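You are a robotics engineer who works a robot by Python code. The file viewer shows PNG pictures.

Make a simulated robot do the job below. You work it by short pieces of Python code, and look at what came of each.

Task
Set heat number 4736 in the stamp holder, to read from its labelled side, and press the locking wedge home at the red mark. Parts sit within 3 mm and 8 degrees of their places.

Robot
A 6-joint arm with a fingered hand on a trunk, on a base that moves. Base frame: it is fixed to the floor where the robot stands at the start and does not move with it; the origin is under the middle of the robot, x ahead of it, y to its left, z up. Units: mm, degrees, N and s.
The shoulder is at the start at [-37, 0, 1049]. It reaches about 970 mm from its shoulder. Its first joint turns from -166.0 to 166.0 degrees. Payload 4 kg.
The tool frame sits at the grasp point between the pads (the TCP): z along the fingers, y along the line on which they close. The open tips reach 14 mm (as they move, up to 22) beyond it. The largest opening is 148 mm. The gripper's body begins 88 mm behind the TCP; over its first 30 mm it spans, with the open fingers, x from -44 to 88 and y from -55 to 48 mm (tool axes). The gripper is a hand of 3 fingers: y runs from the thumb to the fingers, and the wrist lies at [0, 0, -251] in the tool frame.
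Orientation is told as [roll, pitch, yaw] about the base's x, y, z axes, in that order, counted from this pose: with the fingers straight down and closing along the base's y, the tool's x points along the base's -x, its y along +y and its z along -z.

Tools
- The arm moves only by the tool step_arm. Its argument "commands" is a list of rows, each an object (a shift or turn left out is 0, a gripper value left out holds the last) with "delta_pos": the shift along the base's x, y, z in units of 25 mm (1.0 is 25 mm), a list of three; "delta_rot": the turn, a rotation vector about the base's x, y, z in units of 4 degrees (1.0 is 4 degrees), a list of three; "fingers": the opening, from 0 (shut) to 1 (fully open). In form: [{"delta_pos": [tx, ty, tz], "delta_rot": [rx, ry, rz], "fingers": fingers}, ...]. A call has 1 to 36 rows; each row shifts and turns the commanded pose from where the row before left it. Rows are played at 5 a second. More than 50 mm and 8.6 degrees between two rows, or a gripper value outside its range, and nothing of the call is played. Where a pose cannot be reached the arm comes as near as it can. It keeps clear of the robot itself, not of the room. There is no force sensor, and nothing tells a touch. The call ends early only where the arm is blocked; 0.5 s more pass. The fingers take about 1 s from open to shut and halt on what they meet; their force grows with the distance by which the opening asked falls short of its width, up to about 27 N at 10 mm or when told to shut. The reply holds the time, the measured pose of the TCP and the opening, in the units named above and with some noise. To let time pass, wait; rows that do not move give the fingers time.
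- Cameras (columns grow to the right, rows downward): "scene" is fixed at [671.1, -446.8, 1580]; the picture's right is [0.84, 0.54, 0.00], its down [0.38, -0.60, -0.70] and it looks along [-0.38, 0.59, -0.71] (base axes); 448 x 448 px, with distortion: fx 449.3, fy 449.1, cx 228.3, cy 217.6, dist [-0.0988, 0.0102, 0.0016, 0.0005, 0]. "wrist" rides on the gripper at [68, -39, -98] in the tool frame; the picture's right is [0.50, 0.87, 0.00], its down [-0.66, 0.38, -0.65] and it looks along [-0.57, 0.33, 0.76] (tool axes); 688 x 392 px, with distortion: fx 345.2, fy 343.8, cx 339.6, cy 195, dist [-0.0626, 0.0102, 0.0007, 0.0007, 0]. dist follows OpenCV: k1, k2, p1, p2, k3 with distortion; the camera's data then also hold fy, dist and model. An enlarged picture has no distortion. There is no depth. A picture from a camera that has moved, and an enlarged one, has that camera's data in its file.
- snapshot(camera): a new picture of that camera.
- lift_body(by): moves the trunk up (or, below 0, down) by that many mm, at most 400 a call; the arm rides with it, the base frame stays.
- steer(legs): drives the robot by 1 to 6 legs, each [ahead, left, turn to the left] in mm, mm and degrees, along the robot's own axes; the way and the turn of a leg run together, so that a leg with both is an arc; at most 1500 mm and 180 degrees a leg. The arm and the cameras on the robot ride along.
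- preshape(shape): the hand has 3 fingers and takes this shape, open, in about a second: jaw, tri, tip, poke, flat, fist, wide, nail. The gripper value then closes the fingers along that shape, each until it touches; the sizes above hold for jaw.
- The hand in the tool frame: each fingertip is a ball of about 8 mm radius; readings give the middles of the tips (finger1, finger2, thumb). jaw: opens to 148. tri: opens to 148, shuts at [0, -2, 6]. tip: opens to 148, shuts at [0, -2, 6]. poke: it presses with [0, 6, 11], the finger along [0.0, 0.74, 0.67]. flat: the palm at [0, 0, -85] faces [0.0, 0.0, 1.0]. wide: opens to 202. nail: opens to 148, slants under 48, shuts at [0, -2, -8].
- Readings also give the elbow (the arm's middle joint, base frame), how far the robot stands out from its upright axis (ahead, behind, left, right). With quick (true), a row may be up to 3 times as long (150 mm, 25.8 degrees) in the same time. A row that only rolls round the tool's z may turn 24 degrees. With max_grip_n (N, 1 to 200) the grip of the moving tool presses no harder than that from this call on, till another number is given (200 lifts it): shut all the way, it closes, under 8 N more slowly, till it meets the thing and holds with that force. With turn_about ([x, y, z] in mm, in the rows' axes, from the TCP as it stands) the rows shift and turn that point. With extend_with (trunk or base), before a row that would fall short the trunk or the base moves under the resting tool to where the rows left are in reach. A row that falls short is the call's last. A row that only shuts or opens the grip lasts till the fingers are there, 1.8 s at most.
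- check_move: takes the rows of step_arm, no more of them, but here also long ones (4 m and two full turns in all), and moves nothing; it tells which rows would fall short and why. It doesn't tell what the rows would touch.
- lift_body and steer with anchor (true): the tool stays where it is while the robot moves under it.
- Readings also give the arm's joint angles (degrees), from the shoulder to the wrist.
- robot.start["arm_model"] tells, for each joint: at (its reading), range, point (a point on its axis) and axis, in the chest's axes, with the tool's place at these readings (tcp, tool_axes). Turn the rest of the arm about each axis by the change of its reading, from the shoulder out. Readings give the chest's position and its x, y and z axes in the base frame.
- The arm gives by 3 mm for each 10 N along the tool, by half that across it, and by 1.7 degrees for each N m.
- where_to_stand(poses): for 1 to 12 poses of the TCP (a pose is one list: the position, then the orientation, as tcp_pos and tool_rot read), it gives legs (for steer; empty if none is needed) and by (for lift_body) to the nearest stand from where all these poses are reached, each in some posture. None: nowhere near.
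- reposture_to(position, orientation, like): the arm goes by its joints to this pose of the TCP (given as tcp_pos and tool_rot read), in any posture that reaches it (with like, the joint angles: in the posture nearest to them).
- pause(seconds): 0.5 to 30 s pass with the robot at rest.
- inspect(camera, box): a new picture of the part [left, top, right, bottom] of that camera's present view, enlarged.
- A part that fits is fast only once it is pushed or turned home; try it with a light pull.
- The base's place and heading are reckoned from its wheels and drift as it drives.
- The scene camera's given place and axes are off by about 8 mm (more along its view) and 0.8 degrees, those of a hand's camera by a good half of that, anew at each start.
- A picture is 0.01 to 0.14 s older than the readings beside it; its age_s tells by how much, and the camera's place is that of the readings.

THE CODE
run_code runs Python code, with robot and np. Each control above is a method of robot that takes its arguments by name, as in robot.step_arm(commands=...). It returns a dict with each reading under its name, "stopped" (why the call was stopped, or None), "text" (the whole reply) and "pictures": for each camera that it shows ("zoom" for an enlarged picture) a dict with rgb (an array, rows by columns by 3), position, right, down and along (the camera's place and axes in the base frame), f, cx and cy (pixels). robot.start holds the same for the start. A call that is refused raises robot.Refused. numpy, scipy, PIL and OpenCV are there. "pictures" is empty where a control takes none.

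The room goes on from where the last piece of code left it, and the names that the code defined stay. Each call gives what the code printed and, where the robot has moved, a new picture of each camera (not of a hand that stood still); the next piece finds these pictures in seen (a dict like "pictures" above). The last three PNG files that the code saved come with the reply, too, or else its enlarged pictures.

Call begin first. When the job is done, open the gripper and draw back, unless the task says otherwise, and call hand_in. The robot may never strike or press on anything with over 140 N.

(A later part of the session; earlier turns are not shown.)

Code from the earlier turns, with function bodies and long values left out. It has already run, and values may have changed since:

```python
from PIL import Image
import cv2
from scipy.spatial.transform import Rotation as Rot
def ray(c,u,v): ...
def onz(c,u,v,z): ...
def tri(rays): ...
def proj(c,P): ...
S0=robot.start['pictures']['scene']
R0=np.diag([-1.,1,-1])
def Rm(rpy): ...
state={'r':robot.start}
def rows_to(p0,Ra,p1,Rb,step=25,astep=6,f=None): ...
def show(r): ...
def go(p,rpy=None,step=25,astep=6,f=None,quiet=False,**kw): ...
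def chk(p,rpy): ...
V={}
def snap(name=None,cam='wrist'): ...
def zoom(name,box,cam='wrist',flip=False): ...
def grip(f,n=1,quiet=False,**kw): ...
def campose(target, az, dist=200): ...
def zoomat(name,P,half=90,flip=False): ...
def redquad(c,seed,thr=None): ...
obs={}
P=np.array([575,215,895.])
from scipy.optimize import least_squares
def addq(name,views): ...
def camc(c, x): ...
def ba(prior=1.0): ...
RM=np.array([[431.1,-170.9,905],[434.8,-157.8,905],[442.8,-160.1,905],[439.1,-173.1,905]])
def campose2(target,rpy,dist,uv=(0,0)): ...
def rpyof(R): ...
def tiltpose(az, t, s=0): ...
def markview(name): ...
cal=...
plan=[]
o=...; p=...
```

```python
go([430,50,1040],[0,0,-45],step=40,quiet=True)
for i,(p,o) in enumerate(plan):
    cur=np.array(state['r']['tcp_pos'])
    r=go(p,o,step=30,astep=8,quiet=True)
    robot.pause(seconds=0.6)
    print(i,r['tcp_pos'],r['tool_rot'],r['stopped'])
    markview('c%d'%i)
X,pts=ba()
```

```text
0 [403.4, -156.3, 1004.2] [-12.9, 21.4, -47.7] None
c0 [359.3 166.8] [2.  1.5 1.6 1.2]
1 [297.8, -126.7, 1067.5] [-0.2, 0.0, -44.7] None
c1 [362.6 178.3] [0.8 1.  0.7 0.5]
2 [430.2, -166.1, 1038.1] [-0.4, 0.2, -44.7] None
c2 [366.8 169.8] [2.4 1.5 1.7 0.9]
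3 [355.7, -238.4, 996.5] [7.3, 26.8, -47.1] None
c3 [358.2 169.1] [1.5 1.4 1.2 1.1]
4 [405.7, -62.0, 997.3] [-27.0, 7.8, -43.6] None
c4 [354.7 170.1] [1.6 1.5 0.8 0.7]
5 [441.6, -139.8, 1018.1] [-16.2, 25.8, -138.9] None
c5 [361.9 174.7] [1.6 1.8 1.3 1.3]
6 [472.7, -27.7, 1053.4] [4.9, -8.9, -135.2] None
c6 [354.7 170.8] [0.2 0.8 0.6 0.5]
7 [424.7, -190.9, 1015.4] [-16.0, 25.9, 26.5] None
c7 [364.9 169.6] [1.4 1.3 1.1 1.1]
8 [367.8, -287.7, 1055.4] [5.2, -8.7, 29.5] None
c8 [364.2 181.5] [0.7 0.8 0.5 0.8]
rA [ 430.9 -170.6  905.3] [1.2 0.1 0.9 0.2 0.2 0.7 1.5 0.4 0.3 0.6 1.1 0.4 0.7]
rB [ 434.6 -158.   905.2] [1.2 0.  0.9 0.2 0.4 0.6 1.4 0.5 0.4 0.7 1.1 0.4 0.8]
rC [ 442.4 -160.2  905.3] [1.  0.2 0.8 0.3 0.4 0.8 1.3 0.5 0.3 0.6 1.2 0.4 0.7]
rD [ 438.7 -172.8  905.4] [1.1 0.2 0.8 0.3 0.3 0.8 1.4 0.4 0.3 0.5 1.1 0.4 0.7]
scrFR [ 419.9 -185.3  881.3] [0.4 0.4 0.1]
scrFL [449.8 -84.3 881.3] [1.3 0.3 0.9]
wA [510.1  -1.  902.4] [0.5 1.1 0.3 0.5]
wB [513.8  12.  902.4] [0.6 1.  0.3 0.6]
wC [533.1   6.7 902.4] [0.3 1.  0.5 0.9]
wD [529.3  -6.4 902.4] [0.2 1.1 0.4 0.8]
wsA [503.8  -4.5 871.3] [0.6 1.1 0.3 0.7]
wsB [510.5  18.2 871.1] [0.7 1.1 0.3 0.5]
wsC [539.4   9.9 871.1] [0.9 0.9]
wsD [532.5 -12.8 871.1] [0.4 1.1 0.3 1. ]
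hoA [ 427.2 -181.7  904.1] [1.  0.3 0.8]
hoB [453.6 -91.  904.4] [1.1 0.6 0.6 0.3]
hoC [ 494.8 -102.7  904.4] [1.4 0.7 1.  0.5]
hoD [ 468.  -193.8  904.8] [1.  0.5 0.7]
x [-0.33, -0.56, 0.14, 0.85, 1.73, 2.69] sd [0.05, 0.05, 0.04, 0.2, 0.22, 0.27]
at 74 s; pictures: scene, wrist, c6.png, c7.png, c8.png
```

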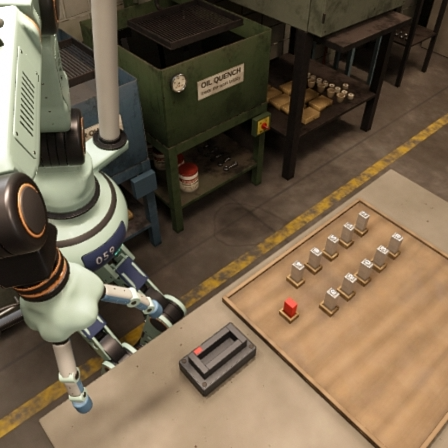

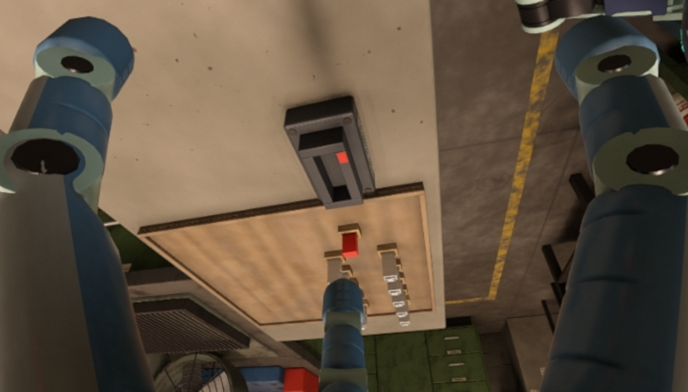

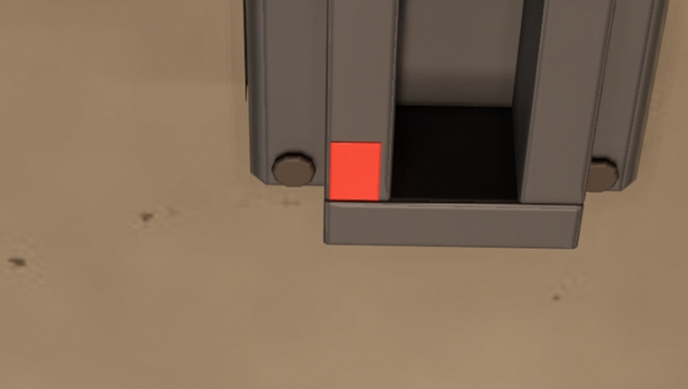

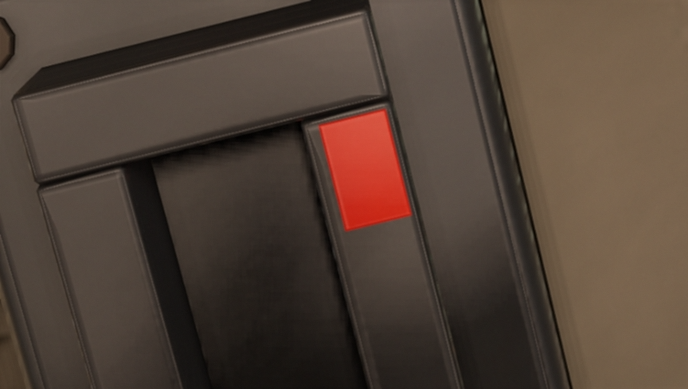

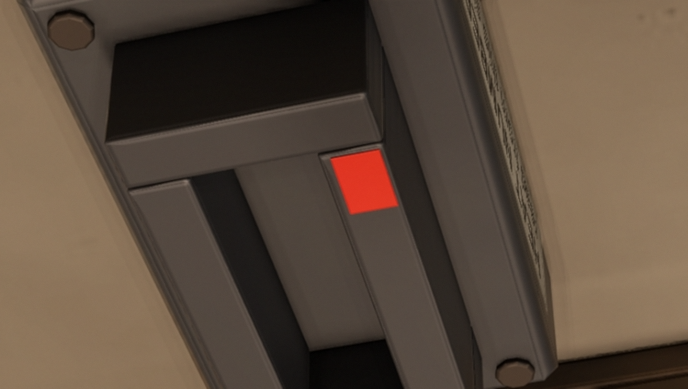

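```python
def C(n): return camc(V[n],X)
ZT=904.8
yawH=np.degrees(np.arctan2(*(pts['hoB']-pts['hoA']+pts['hoC']-pts['hoD'])[[1,0]]))-90;print(yawH)
HC=np.mean([pts['ho'+k] for k in 'ABCD'],0);print(HC)
def ax(y): y=np.radians(y);return np.array([[np.cos(y),np.sin(y),0],[-np.sin(y),np.cos(y),0],[0,0,1]])
def toH(p): return ax(yawH)@(np.array(p)-[HC[0],HC[1],0])
def fromH(q): return ax(yawH).T@np.array(q,float)+[HC[0],HC[1],0]
for n,ps in {'h2':[(343,81),(337,352),(240,352),(224,79)],'h4':[(359,374),(366,116),(484,119),(455,374)],'h3':[(154,252),(516,256),(503,327),(166,324)],'h1z':[(175,259),(488,265),(477,327),(184,321)]}.items():
    print(n,[toH(onz(C(n),*p,ZT)) for p in ps])
for k in pts: print(k,toH(pts[k]))
# slot floor: bottom of far end wall
for n,p,yy in (('h2',(290,279),1),('h4',(405,300),-1),('c6',(455,106),-1)):
    o,d=ray(C(n),*p);o=toH(o);d=ax(yawH)@d
    print(n,o+d*(yy*37.3-o[1])/d[1])
# stamp tops
print([toH(onz(C('s46_a'),*p,915)) for p in [(191,202),(265,202),(270,289),(201,288)]])
```

```text
-16.31482545504842
[ 460.9 -142.3  904.4]
h2 [array([ -9.7, -35.9, 904.8]), array([ -9.8,  36.4, 904.8]), array([ 11.6,  36.9, 904.8]), array([ 11.2, -36. , 904.8])]
h4 [array([-10.3, -35.8, 904.8]), array([-10.9,  36.5, 904.8]), array([ 10.4,  36.3, 904.8]), array([ 11.2, -35.3, 904.8])]
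h3 [array([-10.5, -36.1, 904.8]), array([-10.4,  36.8, 904.8]), array([ 11. ,  36.4, 904.8]), array([ 11.1, -36. , 904.8])]
h1z [array([-12.2, -36.3, 904.8]), array([-12.4,  35.7, 904.8]), array([  8.6,  35.2, 904.8]), array([  8.8, -35.9, 904.8])]
rA [-20.8 -35.6 905.3]
rB [-20.8 -22.4 905.2]
rC [-12.7 -22.4 905.3]
rD [-12.7 -35.5 905.4]
scrFR [-27.3 -52.8 881.3]
scrFL [-26.9  52.6 881.3]
wA [  7.5 149.5 902.4]
wB [  7.5 163.  902.4]
wC [ 27.5 163.3 902.4]
wD [ 27.5 149.6 902.4]
wsA [  2.5 144.3 871.3]
wsB [  2.5 168.  871.1]
wsC [ 32.6 168.2 871.1]
wsD [ 32.4 144.4 871.1]
hoA [-21.3 -47.2 904.1]
hoB [-21.4  47.2 904.4]
hoC [ 21.4  47.5 904.4]
hoD [ 21.3 -47.5 904.8]
h2 [  1.4  37.3 881.7]
h4 [  0.9 -37.3 880.5]
c6 [ -0.3 -37.3 880.2]
[array([-39. , 217.9, 915. ]), array([-39.2, 231.2, 915. ]), array([-19.5, 231.2, 915. ]), array([-19.6, 218. , 915. ])]
at 74 s; pictures: none, as the robot has not moved
```

```python
go([440,-100,1040],[0,0,30],step=40,quiet=True)
S={'4':np.array([493,78,912.]),'6':np.array([575,55,912.]),'7':np.array([536,229,912.]),'3':np.array([618,205,912.])}
P=S['4']-[0,0,22]
p,o=campose(P,60,240);go(p,o,astep=8);robot.pause(seconds=0.6)
zoomat('s4_b',P,70)
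P=S['6']-[0,0,22]
p,o=campose(P,60,240);go(p,o,astep=8);robot.pause(seconds=0.6)
zoomat('s6_b',P,70)
p,o=campose(P,-35,240);go(p,o,astep=8);robot.pause(seconds=0.6)
zoomat('s6_a',P,70)
```

```text
t 77.4 pos [451.5, 9.1, 974.5] rot [-0.3, 0.1, 30.3] w 148.1 stop None 
  tips [[71.2, 41.2, 6.1], [-71.0, 40.3, 5.7], [0.1, -81.2, 6.2]] j [-1.4, 12.2, 0.0, 100.4, -0.8, 57.2, -118.3]
t 79.2 pos [537.3, -14.2, 971.8] rot [0.3, 0.2, 30.3] w 148.1 stop None 
  tips [[71.2, 41.2, 6.1], [-71.0, 40.3, 5.7], [0.1, -81.2, 6.2]] j [1.6, 24.9, 0.0, 79.3, 0.5, 65.9, -121.9]
t 82.5 pos [511.1, 100.7, 974.6] rot [0.1, -0.2, -65.7] w 148.1 stop None 
  tips [[71.2, 41.2, 6.1], [-71.0, 40.3, 5.7], [0.1, -81.2, 6.2]] j [-11.3, 21.8, 0.0, 84.6, -2.4, 63.3, -12.1]
at 83 s; pictures: scene, wrist, s4_b.png, s6_b.png, s6_a.png
```

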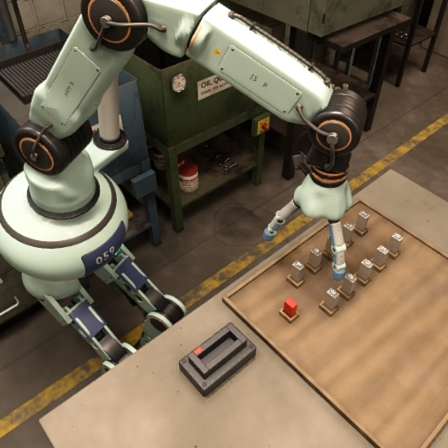

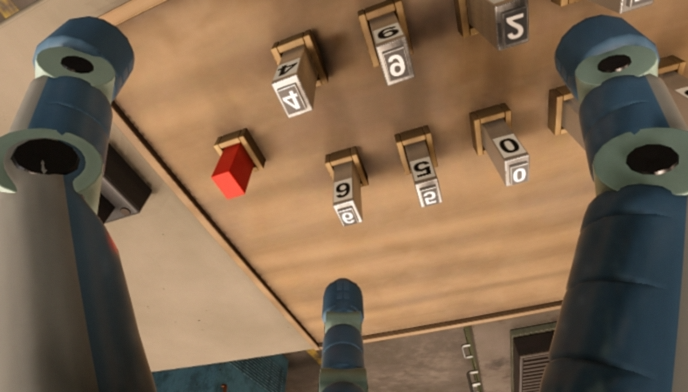

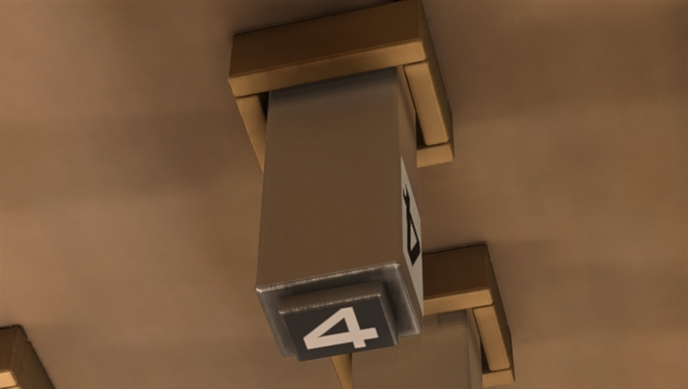

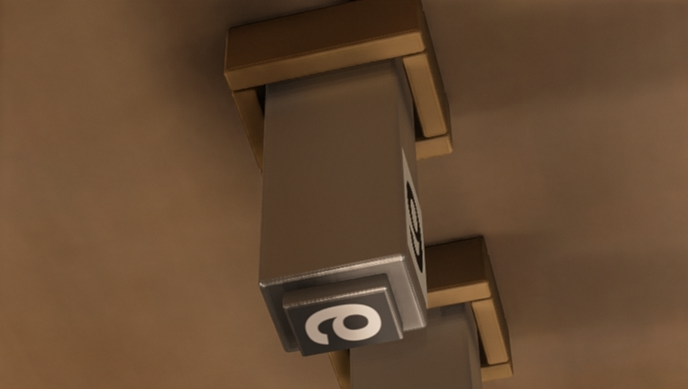

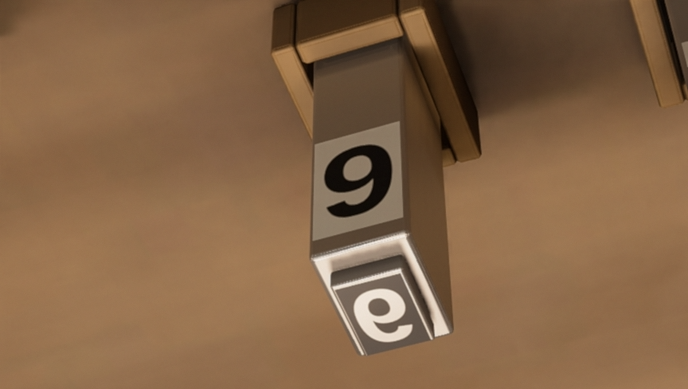

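```python
def T(d):
    p,e=tri([ray(C(n),*uv) for n,uv in d.items()]);return p,np.array(e)
def F(u,v): return (687-u,V['s_a']['rgb'].shape[0]-1-v)
print(V['s_a']['rgb'].shape)
m={'4A':{'s46_a':(191,202),'s4_b':(399,263)},'4B':{'s46_a':(265,202),'s4_b':(423,334)},'4D':{'s46_a':(201,288),'s4_b':(256,288)},
'4tA':{'s46_a':(200,224),'s4_b':(382,293)},'4tB':{'s46_a':(254,224),'s4_b':(397,345)},'4tC':{'s46_a':(260,288),'s4_b':(299,361)},'4tD':{'s46_a':(208,288),'s4_b':(279,313)},
'4sA':{'s46_a':(187,69),'s4_b':(424,38)},'4sB':{'s46_a':(307,71),'s4_b':(454,160)},'4sAb':{'s46_a':(195,44),'s4_b':(422,-3)},
'6A':{'s6_a':(309,257),'s6_b':(404,255),'s_a':F(436,95)},'6B':{'s6_a':(408,232),'s6_b':(427,327),'s_a':F(392,95)},'6C':{'s6_a':(454,332),'s6_b':(286,353)},
'6tA':{'s6_a':(333,286),'s6_b':(386,287)},'6tB':{'s6_a':(402,268),'s6_b':(402,339)},'6tC':{'s6_a':(434,339),'s6_b':(303,356)},'6tD':{'s6_a':(366,356),'s6_b':(283,307)}}
for k,d in m.items():
    p,e=T(d);print(k,p,toH(p),e)
# tray height from the socket's foot
for n,top,bot,z in (('s4_b',(228,78),(233,34),871.2),('w_a',(274,48),(277,7),871.2),('s46_a',(187,69),(195,44),871.2)):
    P=onz(C(n),*top,z);o,d=ray(C(n),*bot);t=((P-o)[:2]@d[:2])/(d[:2]@d[:2]);print(n,o+d*t)
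```

```text
(389, 688, 3)
4A [485.8  77.1 913.1] [-37.7 217.5 913.1] [0.1 0.1]
4B [489.4  90.1 913.3] [-37.9 231.1 913.3] [0.1 0.1]
4D [504.7  71.6 913.1] [-18.  217.6 913.1] [0. 0.]
4tA [488.9  78.  916.2] [-35.  219.3 916.2] [0.1 0.1]
4tB [491.8  87.5 916.2] [-34.8 229.2 916.2] [0.3 0.3]
4tC [505.3  83.7 916.3] [-20.8 229.4 916.3] [0.1 0.1]
4tD [502.6  74.3 916.5] [-20.8 219.6 916.5] [0. 0.]
4sA [479.1  73.4 871.7] [-43.1 212.1 871.7] [0. 0.]
4sB [486.6  96.9 871. ] [-42.5 236.8 871. ] [0. 0.]
4sAb [479.3  73.7 860.4] [-43.  212.4 860.4] [0.1 0.1]
6A [567.3  53.  912.9] [ 47.3 217.3 912.9] [0.4 0.2 0.5]
6B [571.4  66.7 912.7] [ 47.3 231.6 912.7] [0.6 0.5 1. ]
6C [590.   60.8 912.6] [ 66.9 231.2 912.6] [0. 0.]
6tA [570.8  54.3 915.6] [ 50.3 219.6 915.6] [0.1 0.1]
6tB [573.5  63.6 915.8] [ 50.2 229.2 915.8] [0. 0.]
6tC [586.6  59.7 915.9] [ 63.9 229.1 915.9] [0.1 0.1]
6tD [584.   50.3 915.9] [ 64.  219.4 915.9] [0.1 0.1]
s4_b [508.5  65.5 859.8]
w_a [503.3  -4.  860.5]
s46_a [479.5  73.4 859.6]
at 83 s; pictures: none, as the robot has not moved
```

```python
go(fromH([-27.9,224.4,985]),[0,0,yawH])
for f in (0.35,0.3,0.26,0.22,0.18,0.14,0.1,0.06,0.0):
    r=grip(f,n=4,quiet=True);t=np.array(r['fingertips'])
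    print(f,r['grip_width'],np.hypot(t[:,0],t[:,1]),t[:,2])
    if f in(0.26,0.18,0.1): zoom('f%d'%(f*100),[220,90,460,260])
r=grip(0.35,n=3)
```

```text
t 85.4 pos [496.0, 81.2, 985.3] rot [0.1, -0.2, -16.0] w 148.1 stop None 
  tips [[71.2, 41.2, 6.1], [-71.0, 40.3, 5.7], [0.1, -81.2, 6.2]] j [-9.3, 18.5, 0.0, 88.4, -1.9, 62.8, -64.0]
0.35 50.9 [34.2 33.4 34.1] [6.1 5.7 6.2]
0.3 45.2 [30.8 29.9 30. ] [6.3 4.8 5.9]
0.26 38.1 [28.  26.8 26.5] [5.9 5.9 5.6]
0.22 32.6 [23.6 24.1 23.9] [6.2 6.2 6.5]
0.18 26.4 [20.8 21.1 21.4] [6.  6.5 5.7]
0.14 21.7 [18.5 18.8 17.3] [6.  5.1 6.1]
0.1 14.8 [15.5 15.2 15.2] [6.5 5.2 6.3]
0.06 8.4 [11.7 12.5 13.2] [5.6 5.8 5.9]
0.0 0.0 [5.5 5.6 5.9] [5.4 5.9 4.6]
f 0.35 w 52.3 [[29.2, 15.6, 5.6], [-29.4, 17.3, 6.3], [0.3, -34.6, 6.1]] [496.3, 81.2, 985.2]
at 100 s; pictures: scene, wrist, f26.png, f18.png, f10.png
```

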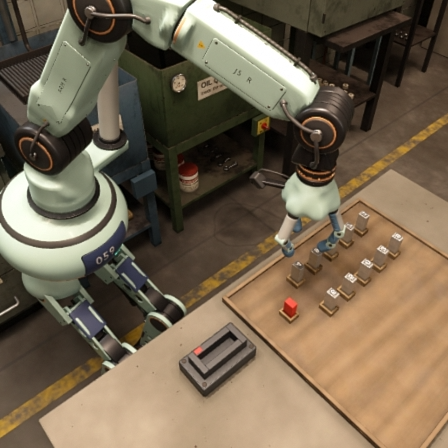

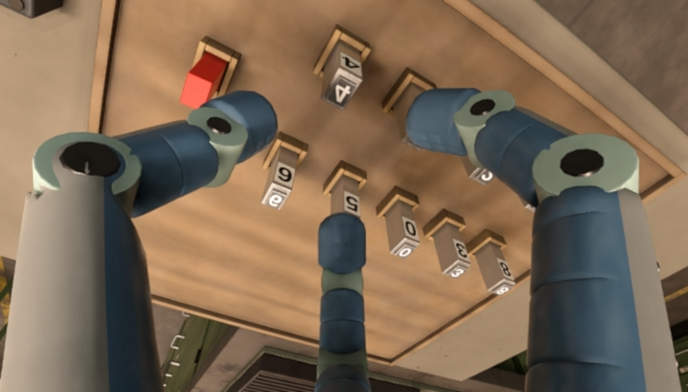

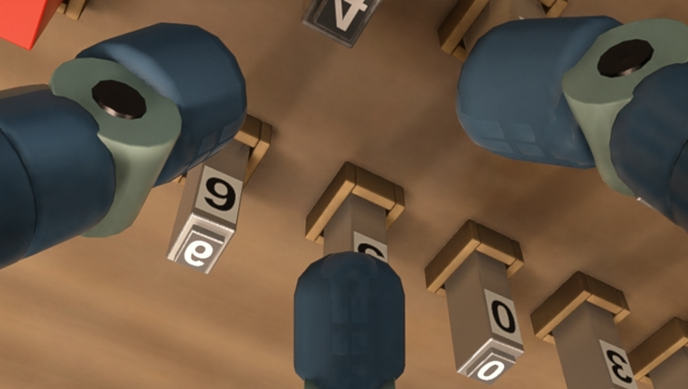

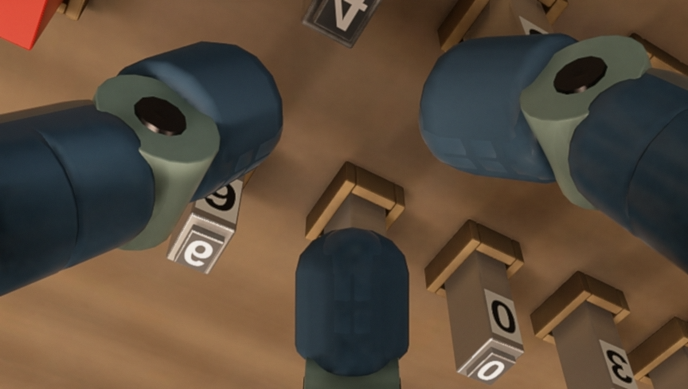

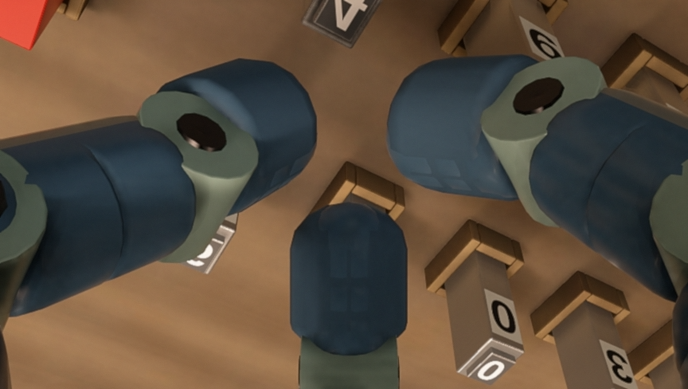

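```python
def poseH(r=None):
    r=r or state['r'];return toH(r['tcp_pos']),np.array(rpyof(ax(yawH)@Rm(r['tool_rot'])))
def goH(q,o=(0,0,0),it=2,step=25,astep=6,tol=0.35,quiet=False,**kw):
    p=fromH(q);rpy=rpyof(ax(yawH).T@Rm(o))
    for i in range(it):
        r=go(p,rpy,step=step,astep=astep,quiet=True,**kw)
        a,b=poseH()
        if r['stopped'] or (np.abs(a-q).max()<tol and np.abs(b-o).max()<0.25):break
    if not quiet: print('H',np.round(a,2).tolist(),np.round(b,2).tolist(),'n',i+1,'w',r['grip_width'],'stop',r['stopped'])
    return r
def box(c,dims,R=np.eye(3)):
    # c: bottom centre (H), dims
    a,b,h=dims;P=np.array([[x*a/2,y*b/2,z*h] for z in(0,1) for x,y in((-1,-1),(-1,1),(1,1),(1,-1))])@R.T+c
    return np.array([fromH(p) for p in P])
EDG=[(0,1),(1,2),(2,3),(3,0),(4,5),(5,6),(6,7),(7,4),(0,4),(1,5),(2,6),(3,7)]
def overlay(name,boxes,c=None,out=None):
    c=c or C(name);im=np.ascontiguousarray(V[name]['rgb']).copy()
    for B in boxes:
        uv=proj(c,B)
        for i,j in EDG: cv2.line(im,tuple(int(x) for x in uv[i]*16),tuple(int(x) for x in uv[j]*16),(0,255,0),1,cv2.LINE_AA,4)
    Image.fromarray(im).save((out or name+'_o')+'.png')
SH={'4':np.array([-27.9,224.4,860]),'6':np.array([57.1,224.3,860]),'7':np.array([-27.9,380.4,860]),'3':np.array([57.1,380.4,860]),'w':np.array([17.5,156.3,860])}
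SD=(20,14,53)
grip(0.29,n=3)
goH(SH['4']+[0,-5.5,80],it=3)
zoomat('g4',fromH(SH['4']+[0,0,40]),100)
overlay('g4',[box(SH['4'],SD)])
```

```text
f 0.29 w 42.4 [[24.9, 13.5, 6.0], [-25.1, 13.3, 6.1], [1.1, -29.2, 5.4]] [496.3, 81.3, 985.2]
H [-26.9, 219.79, 938.8] [0.0, 0.6, -0.29] n 3 w 42.4 stop None
at 103 s; pictures: scene, wrist, g4.png, g4_o.png
```

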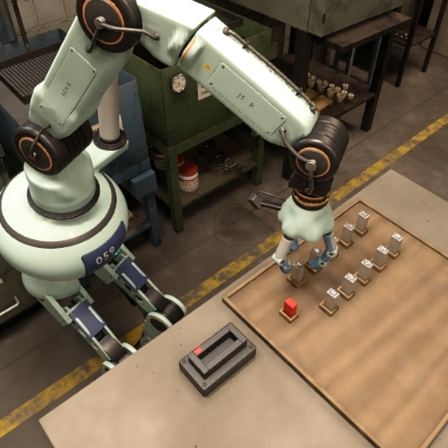

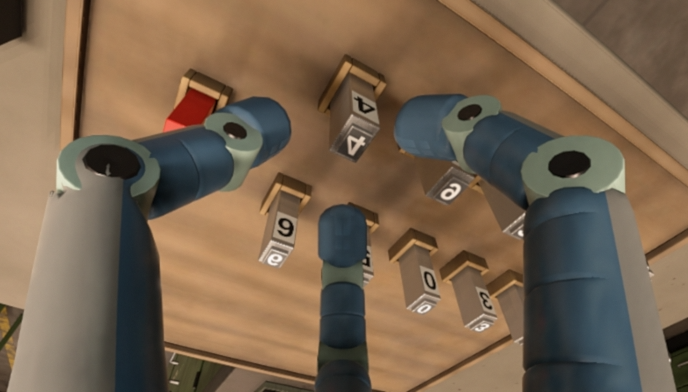

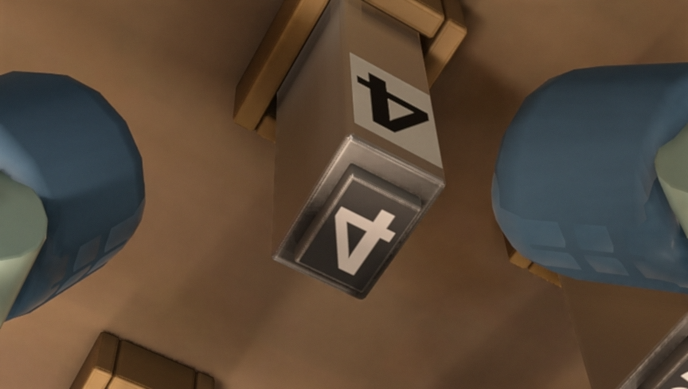

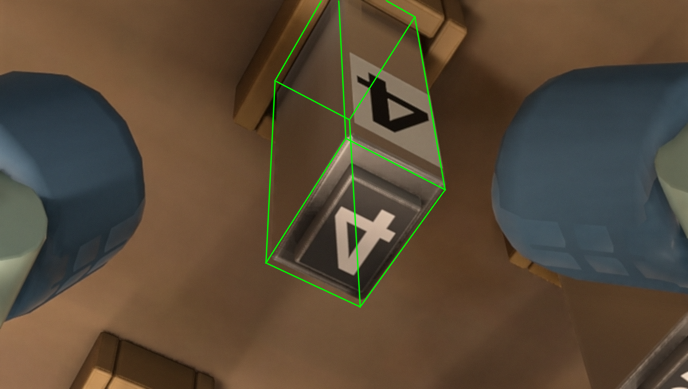

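```python
def dH(d=(0,0,0),rv=(0,0,0),n=1,f=None,hold=0,quiet=False,**kw):
    dp=ax(yawH).T@np.array(d,float);w=ax(yawH).T@np.array(rv,float)
    row={'delta_pos':(dp/25/n).tolist(),'delta_rot':(w/4/n).tolist()}
    if f is not None: row['fingers']=f
    r=robot.step_arm(commands=[row]*n+[{}]*hold,**kw);state['r']=r
    a,b=poseH()
    if not quiet: print(list(d),'->',np.round(a,2).tolist(),np.round(b,2).tolist(),'w',r['grip_width'],r['stopped'] or '')
    return r
for i in range(2): dH()
for i in range(4): dH((-0.5,0,0))
for i in range(4): dH((0.5,0,0))
for i in range(4): dH((0,-0.5,0))
for i in range(4): dH((0,0.5,0))
for i in range(3): dH((0,0,2))
print(state['r']['text'])
```

```text
[0, 0, 0] -> [-26.99, 219.76, 939.0] [0.0, 0.6, -0.29] w 42.4 
[0, 0, 0] -> [-26.99, 219.76, 939.1] [0.0, 0.5, -0.29] w 42.4 
[-0.5, 0, 0] -> [-26.99, 219.76, 939.1] [0.0, 0.4, -0.19] w 42.4 
[-0.5, 0, 0] -> [-29.62, 218.78, 939.8] [0.0, 0.5, -0.29] w 42.4 
[-0.5, 0, 0] -> [-29.62, 218.78, 939.7] [0.0, 0.5, -0.19] w 42.4 
[-0.5, 0, 0] -> [-29.84, 216.32, 941.2] [0.0, 0.5, -0.19] w 42.4 
[0.5, 0, 0] -> [-29.61, 218.37, 939.4] [0.0, 0.6, -0.29] w 42.4 
[0.5, 0, 0] -> [-29.61, 218.37, 939.4] [0.0, 0.6, -0.19] w 42.4 
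[0.5, 0, 0] -> [-28.94, 216.8, 939.9] [0.0, 0.6, -0.19] w 42.4 
[0.5, 0, 0] -> [-27.57, 217.09, 940.4] [0.0, 0.5, -0.29] w 42.4 
[0, -0.5, 0] -> [-27.72, 217.26, 940.6] [0.0, 0.6, -0.19] w 42.4 
[0, -0.5, 0] -> [-28.11, 216.83, 941.0] [0.1, 0.7, -0.39] w 42.4 
[0, -0.5, 0] -> [-26.07, 215.55, 939.8] [0.1, 0.6, -0.39] w 42.4 
[0, -0.5, 0] -> [-26.01, 215.68, 939.8] [0.1, 0.5, -0.19] w 42.4 
[0, 0.5, 0] -> [-26.01, 215.68, 939.8] [0.1, 0.6, -0.19] w 42.4 
[0, 0.5, 0] -> [-26.01, 215.68, 939.8] [0.1, 0.6, -0.19] w 42.4 
[0, 0.5, 0] -> [-27.44, 217.03, 939.7] [-0.1, 0.6, -0.39] w 42.4 
[0, 0.5, 0] -> [-28.16, 217.34, 939.9] [-0.1, 0.7, -0.39] w 42.4 
[0, 0, 2] -> [-26.92, 217.39, 943.3] [-0.1, 0.6, -0.19] w 42.4 
[0, 0, 2] -> [-28.36, 218.01, 944.5] [-0.1, 0.6, -0.19] w 42.4 
[0, 0, 2] -> [-27.58, 216.78, 947.4] [-0.1, 0.4, -0.29] w 42.4 
clock: 112.1
tcp_pos: [495.3, 73.5, 947.4]
tool_rot: [-0.1, 0.4, -16.6]
grip_width: 42.4
shape: jaw
fingertips: [[24.9, 13.5, 6.0], [-24.9, 14.6, 5.6], [1.1, -29.2, 5.4]]
joint angles: [-8.4, 21.1, 0.0, 90.8, -1.5, 58.4, -64.4]
elbow: [189.9, 25.8, 1347.5]
joints allow a turn about the tool's z of: [230.0, -100.0]
trunk travel left (down, up): [-200.0, 117.0]
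robot x, y, heading: [-0.5, -1.6, 0.0]
stands out: [565.0, 309.0, 355.0, 260.0]
chest position: [-67.4, 1.3, 1053.5]
chest axes: [[0.9839, 0.0, -0.1788], [0.0, 1.0, 0.0], [0.1788, 0.0, 0.9839]]
at 112 s; pictures: scene, wrist
```

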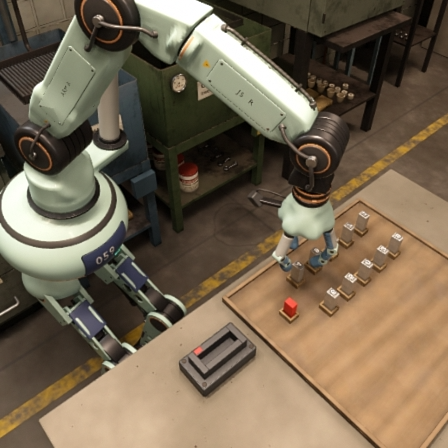

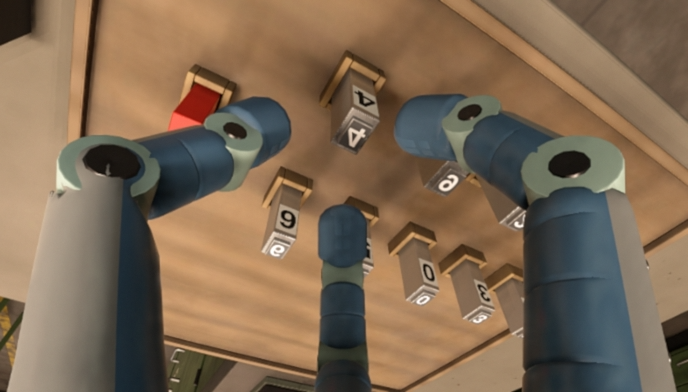

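```python
def zraw(b): return robot.inspect(camera='wrist',box=b)['pictures']['zoom']
B=[290,70,420,170]
def gray(c): return cv2.cvtColor(c['rgb'],cv2.COLOR_RGB2GRAY).astype(np.float32)
def track(tpl,c):
    s=cv2.matchTemplate(gray(c),tpl,cv2.TM_CCOEFF_NORMED);v,u=np.unravel_index(np.argmax(s),s.shape)
    du=(s[v,u-1]-s[v,u+1])/(2*(s[v,u-1]-2*s[v,u]+s[v,u+1]));dv=(s[v-1,u]-s[v+1,u])/(2*(s[v-1,u]-2*s[v,u]+s[v+1,u]))
    return np.array([u+du,v+dv])
c0=zraw(B);Ptop=fromH(SH['4']+[0,0,56]);u0,v0=proj(camc(c0,X),Ptop)[0].astype(int);tpl=gray(c0)[v0-40:v0+40,u0-40:u0+40]
p0=onz(camc(c0,X),u0,v0,916);cum=np.zeros(3)
for d in [(0.5,0,0)]*4+[(-0.5,0,0)]*4+[(0,.5,0)]*4+[(0,-.5,0)]*4:
    dH(d,quiet=True);cum+=d
    c=zraw(B);uv=track(tpl,c)+40
    p=onz(camc(c0,X),*uv,916)
    print(cum[:2],'seen',np.round(-(ax(yawH)@(p-p0))[:2],2).tolist(),'read',np.round(poseH()[0],1),'cam',np.round(ax(yawH)@(c['position']-c0['position']),1))
```

```text
[0.5 0. ] seen [-0.03, -0.03] read [-27.6 216.8 947.3] cam [ 0.1  0.  -0.1]
[1. 0.] seen [2.13, 0.54] read [-26.  218.3 947.1] cam [ 2.2 -0.1  0.5]
[1.5 0. ] seen [1.9, 0.39] read [-26.2 218.1 947. ] cam [ 2.  -0.1  0.4]
[2. 0.] seen [1.87, 0.37] read [-26.2 218.1 947. ] cam [ 2.  -0.1  0.4]
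[1.5 0. ] seen [1.3, -0.0] read [-26.2 217.7 946. ] cam [ 1.8 -1.  -1. ]
[1. 0.] seen [0.44, 0.59] read [-26.8 218.4 946.2] cam [0.8 1.  0. ]
[0.5 0. ] seen [-0.26, -0.18] read [-29.1 217.9 945.7] cam [-0.3 -0.6 -0.7]
[0. 0.] seen [-0.04, 0.19] read [-28.8 218.3 945.6] cam [-0.  -0.2 -0.8]
[0.  0.5] seen [-0.04, 0.18] read [-28.8 218.3 945.6] cam [-0.  -0.2 -0.9]
[0. 1.] seen [-0.06, 1.23] read [-26.8 219.5 945.3] cam [ 0.1  1.4 -0.2]
[0.  1.5] seen [-0.03, 1.0] read [-26.8 219.4 945.4] cam [ 0.1  1.3 -0.2]
[0. 2.] seen [-0.85, 1.63] read [-27.7 219.1 947.5] cam [-0.7  1.4 -2.4]
[0.  1.5] seen [-0.8, 1.65] read [-27.7 219.1 947.6] cam [-0.7  1.4 -2.4]
[0. 1.] seen [0.01, 1.02] read [-26.9 219.  946.4] cam [ 1.   0.5 -0.8]
[0.  0.5] seen [-0.03, 1.0] read [-26.9 219.  946.4] cam [ 1.   0.5 -0.8]
[0. 0.] seen [-0.03, -0.44] read [-28.4 217.  945.3] cam [ 0.7 -1.  -0.9]
at 118 s; pictures: scene, wrist, 195_zoom.png, 197_zoom.png, 199_zoom.png
```

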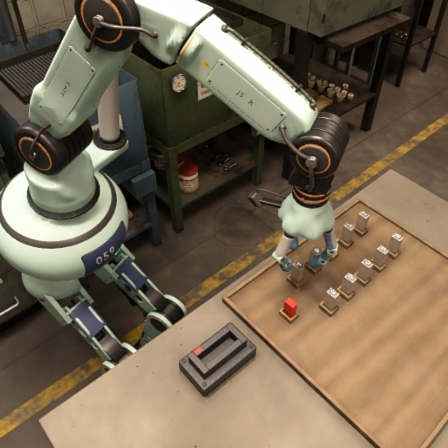

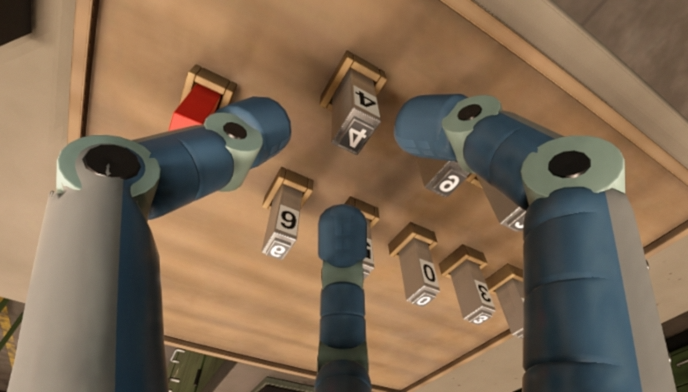

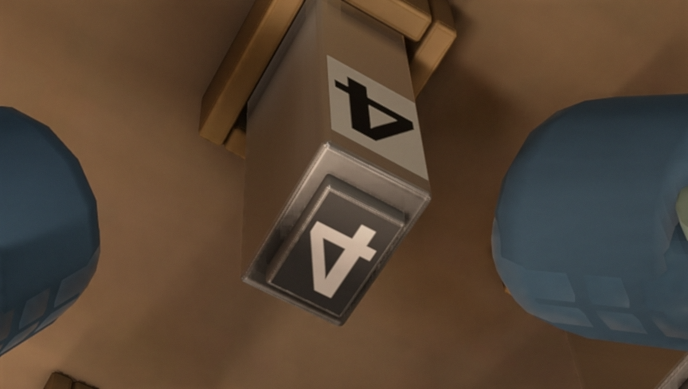

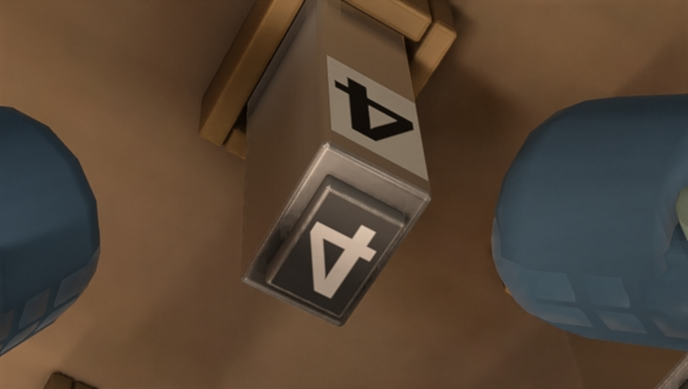

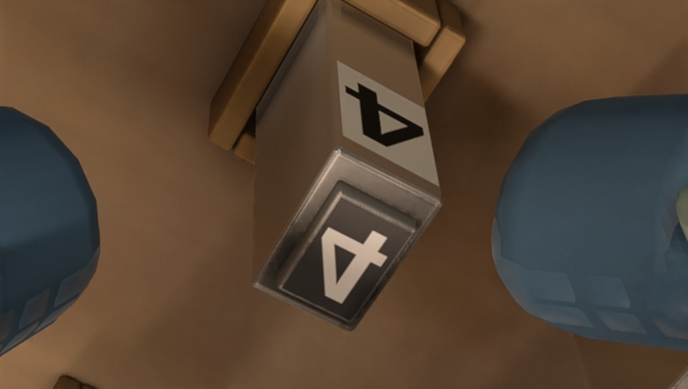

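```python
cmd={'p':np.array([-27.9,217.8,946.3]),'R':Rm([0,0.3,-0.15])}
resid=[]
def mv(q=None,o=None,step=20,astep=5,f=None,hold=0,quiet=False,**kw):
    q=cmd['p'].copy() if q is None else np.array(q,float);Rb=cmd['R'] if o is None else Rm(o)
    A=ax(yawH).T
    rows=rows_to(A@cmd['p'],A@cmd['R'],A@q,A@Rb,step,astep,f)+[{}]*hold
    while rows:
        r=robot.step_arm(commands=rows[:36],**kw);rows=rows[36:];state['r']=r
        if r['stopped']: print('STOPPED',r['stopped'],r['text']);break
    cmd['p']=q;cmd['R']=Rb
    a,b=poseH();resid.append(np.r_[a-q,b-rpyof(Rb)])
    if not quiet: print('cmd',np.round(q,1),'read-cmd',np.round(resid[-1],1),'w',r['grip_width'])
    return r
def mvd(d,**kw): return mv(cmd['p']+np.array(d,float),**kw)
def tips():
    t=np.array(state['r']['fingertips']);print('tips',t.tolist(),'r',np.hypot(t[:,0],t[:,1]),'w',state['r']['grip_width'])
def szoom(name,P,half=37):
    u,v=proj(S0,P)[0];return zoom(name,[u-half,v-half,u+half,v+half],cam='scene')
mv([-27.9,218.9,925],step=8);mv([-27.9,218.9,912],step=5)
zoom('g4',[230,70,460,240]);szoom('g4s',fromH(SH['4']+[0,0,40]))
overlay('g4',[box(SH['4'],SD)])
```

```text
cmd [-27.9 218.9 925. ] read-cmd [ 0.1 -0.2  0.4 -0.   0.1  0.1] w 42.4
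cmd [-27.9 218.9 912. ] read-cmd [-0.3 -0.   0.6  0.   0.2  0.1] w 42.4
at 120 s; pictures: scene, wrist, g4.png, g4s.png, g4_o.png
```

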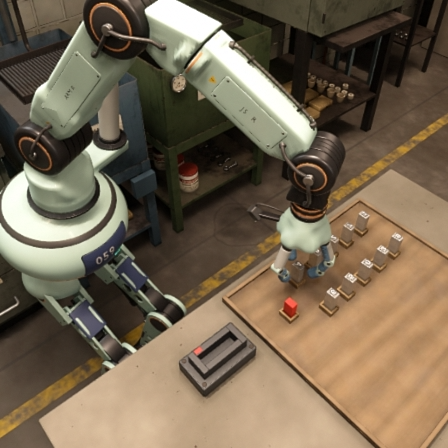

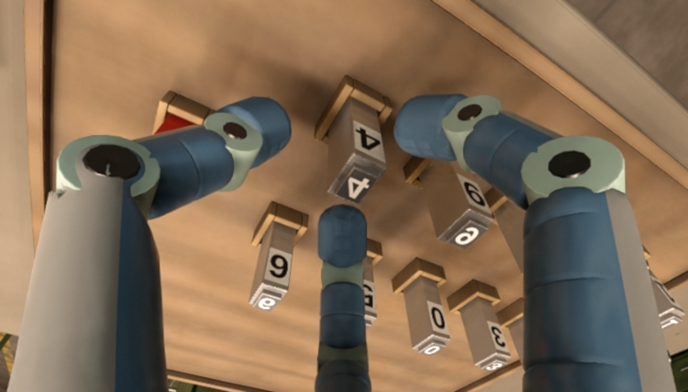

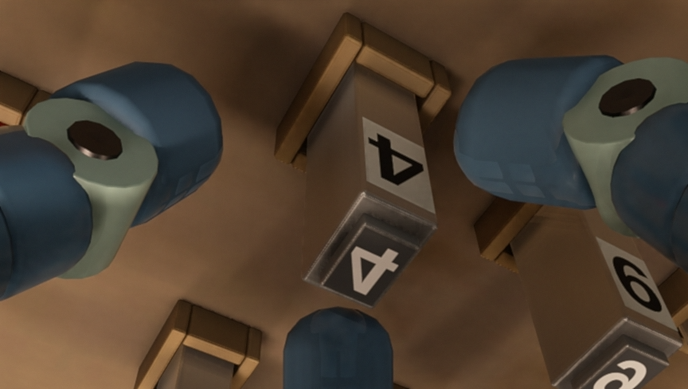

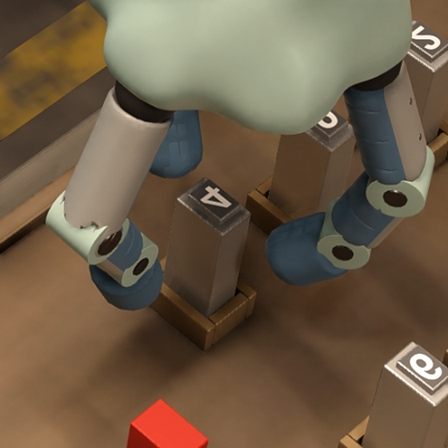

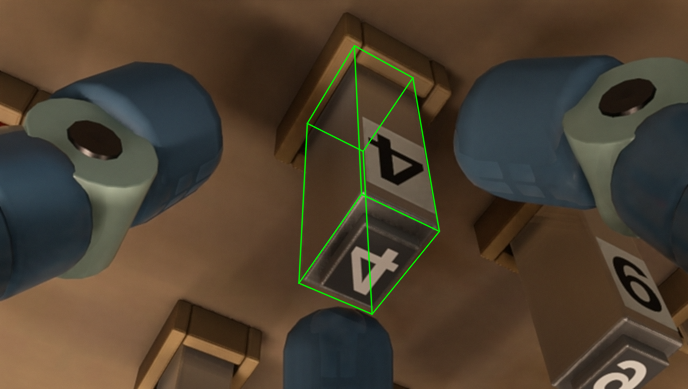

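```python
grip(0.2,n=4,max_grip_n=5);tips()
grip(0.0,n=8,max_grip_n=5);tips()
zoom('g4',[230,70,460,240]);szoom('g4s',fromH(SH['4']+[0,0,40]))
overlay('g4',[box(SH['4'],SD)])
```

```text
f 0.2 w 30.0 [[18.1, 10.5, 5.4], [-18.9, 10.9, 6.2], [-0.7, -23.3, 6.1]] [495.3, 75.7, 912.7]
tips [[18.1, 10.5, 5.4], [-18.9, 10.9, 6.2], [-0.7, -23.3, 6.1]] r [20.9 21.8 23.3] w 30.0
f 0.0 w 10.3 [[15.9, 8.0, 6.5], [-16.3, 8.1, 5.8], [-0.4, -5.6, 5.3]] [495.4, 75.8, 912.4]
tips [[15.9, 8.0, 6.5], [-16.3, 8.1, 5.8], [-0.4, -5.6, 5.3]] r [17.8 18.2  5.6] w 10.3
at 125 s; pictures: scene, wrist, g4.png, g4s.png, g4_o.png
```

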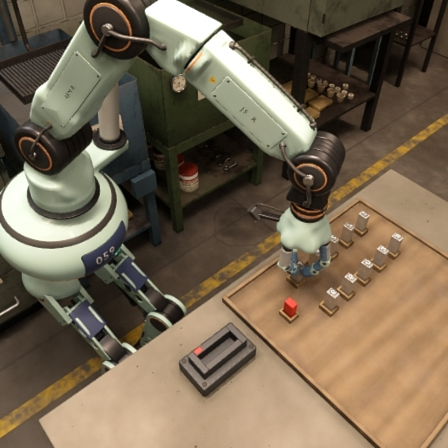

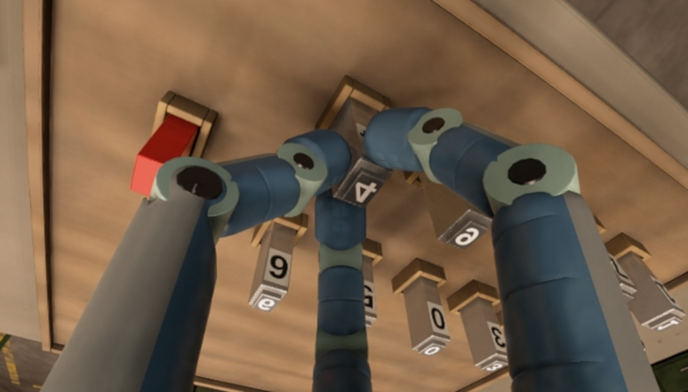

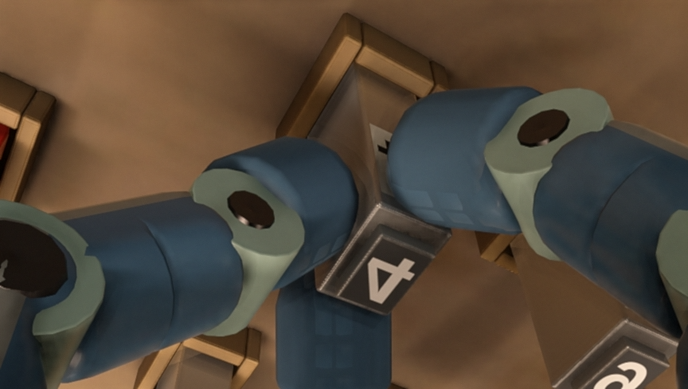

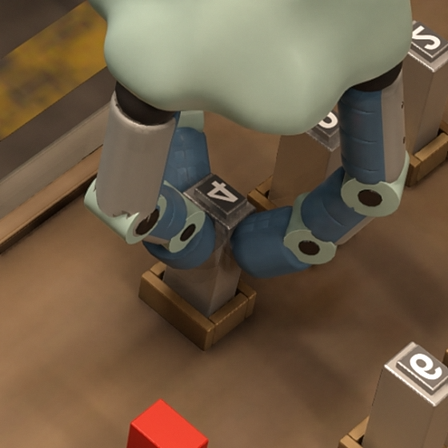

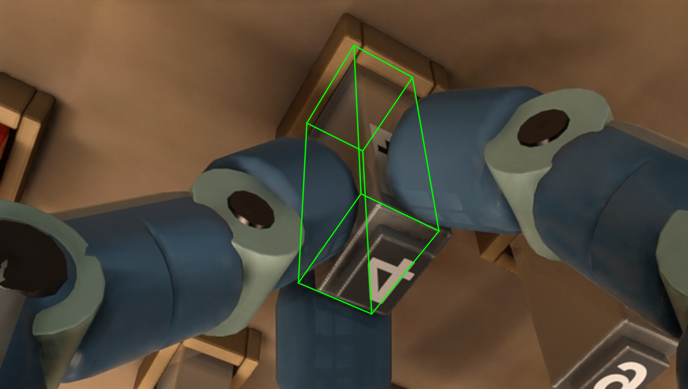

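```python
c=C('g4')
a=np.array([toH(onz(c,*p,913)) for p in [(362,191),(436,225),(372,307),(305,279)]]);b=np.array([toH(onz(c,*p,913)) for p in [(381,203),(452,233),(390,316),(316,290)]])
print(a,b,(b-a).mean(0))
grip(0.2,n=4);grip(0.27,n=3);tips()
mvd([0,-2.5,0])
zoom('g4a',[230,70,460,240])
print(np.array([toH(onz(C('g4a'),*p,913)) for p in [(362,191)]]))
```

```text
[[-38.4 217.4 913. ]
 [-38.6 230.5 913. ]
 [-19.2 230.8 913. ]
 [-19.1 218.1 913. ]] [[-37.9 221.  913. ]
 [-38.5 233.5 913. ]
 [-19.  234.5 913. ]
 [-17.9 220.8 913. ]] [0.5 3.3 0. ]
f 0.2 w 30.1 [[20.4, 10.5, 6.0], [-19.9, 10.7, 6.7], [0.6, -22.3, 5.9]] [495.3, 75.7, 912.7]
f 0.27 w 39.7 [[24.1, 14.0, 6.6], [-24.1, 14.1, 5.8], [0.2, -28.1, 5.6]] [495.3, 75.7, 912.7]
tips [[24.1, 14.0, 6.6], [-24.1, 14.1, 5.8], [0.2, -28.1, 5.6]] r [27.9 27.9 28.1] w 39.7
cmd [-27.9 216.4 912. ] read-cmd [1.4 0.3 0.3 0.  0.2 0.1] w 39.7
[[-37.  215.7 913. ]]
at 128 s; pictures: scene, wrist, g4a.png
```

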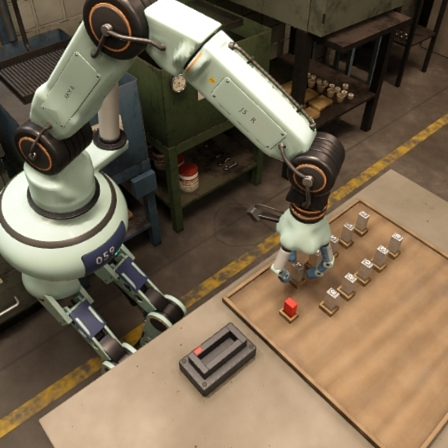

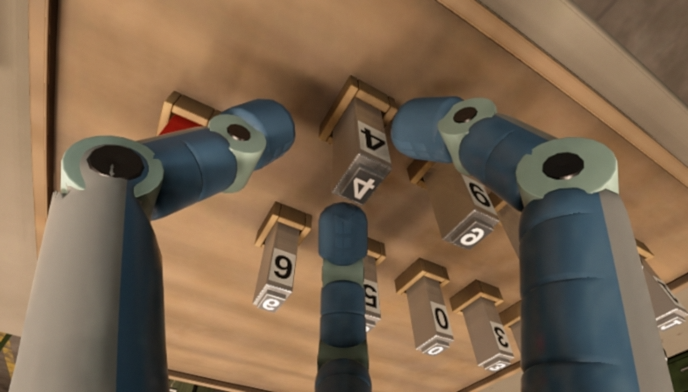

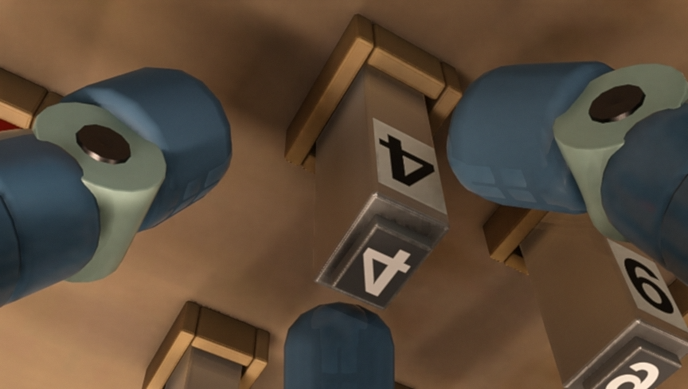

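```python
grip(0.2,n=4,max_grip_n=5);tips()
grip(0.0,n=8,max_grip_n=5);tips()
zoom('g4b',[230,70,460,240]);szoom('g4s',fromH(SH['4']+[0,0,40]))
grip(0.0,n=5,max_grip_n=9);tips()
zoom('g4c',[230,70,460,240])
```

```text
f 0.2 w 28.4 [[19.0, 10.8, 5.6], [-18.9, 11.2, 6.6], [0.7, -22.6, 5.8]] [496.2, 73.1, 912.4]
tips [[19.0, 10.8, 5.6], [-18.9, 11.2, 6.6], [0.7, -22.6, 5.8]] r [21.9 22.  22.6] w 28.4
f 0.0 w 10.1 [[16.2, 9.0, 5.6], [-16.1, 7.7, 5.2], [0.0, -5.8, 4.8]] [496.3, 73.1, 912.3]
tips [[16.2, 9.0, 5.6], [-16.1, 7.7, 5.2], [0.0, -5.8, 4.8]] r [18.5 17.8  5.8] w 10.1
f 0.0 w 9.9 [[16.2, 7.8, 5.9], [-15.8, 8.3, 5.1], [-0.3, -5.0, 4.4]] [496.2, 73.2, 912.1]
tips [[16.2, 7.8, 5.9], [-15.8, 8.3, 5.1], [-0.3, -5.0, 4.4]] r [18.  17.8  5. ] w 9.9
at 133 s; pictures: scene, wrist, g4b.png, g4s.png, g4c.png
```

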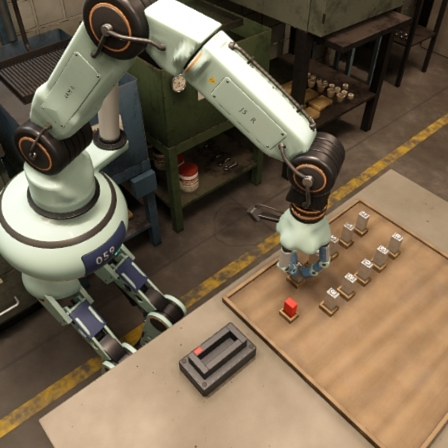

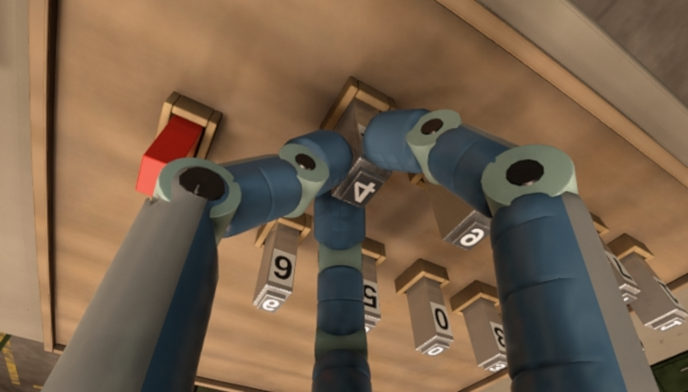

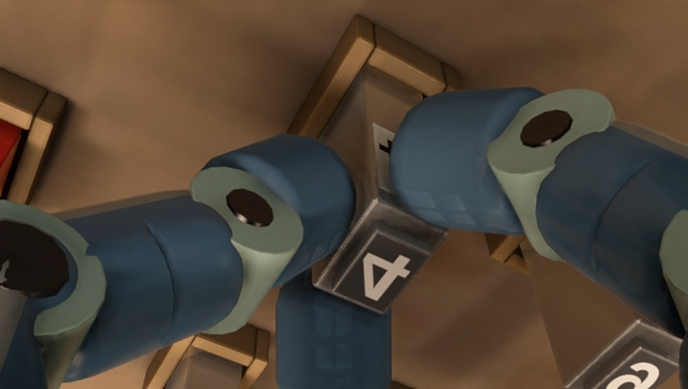

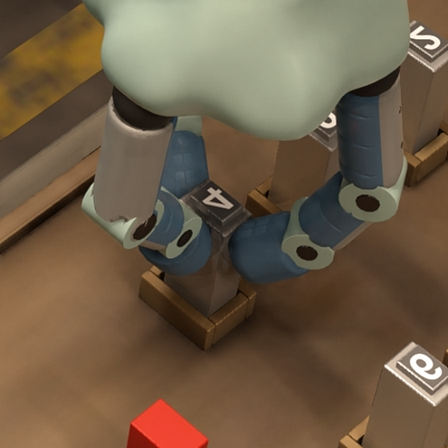

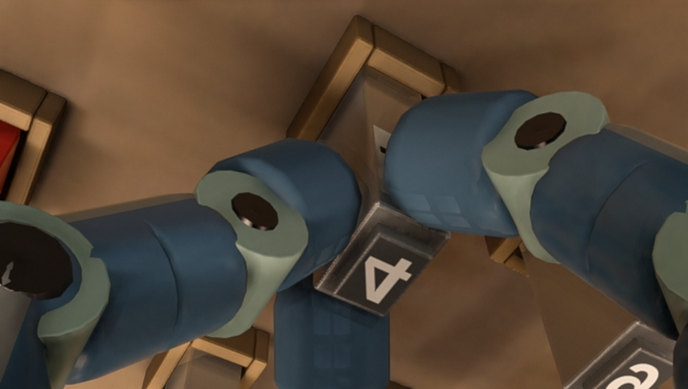

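```python
mvd([0,0,16],step=4);mvd([0,0,59],step=12,hold=2);tips()
zoom('l4',[270,80,420,220]);szoom('l4s',fromH(cmd['p']+[0,8,-20]))
```

```text
cmd [-27.9 216.4 928. ] read-cmd [ 0.  -0.3  0.3 -0.   0.1  0.1] w 2.7
cmd [-27.9 216.4 987. ] read-cmd [ 0.   1.   0.2 -0.   0.1  0.1] w 0.1
tips [[6.7, 5.2, 6.8], [-6.9, 5.5, 5.7], [-0.4, -4.6, 6.6]] r [8.5 8.8 4.6] w 0.1
at 136 s; pictures: scene, wrist, l4.png, l4s.png
```

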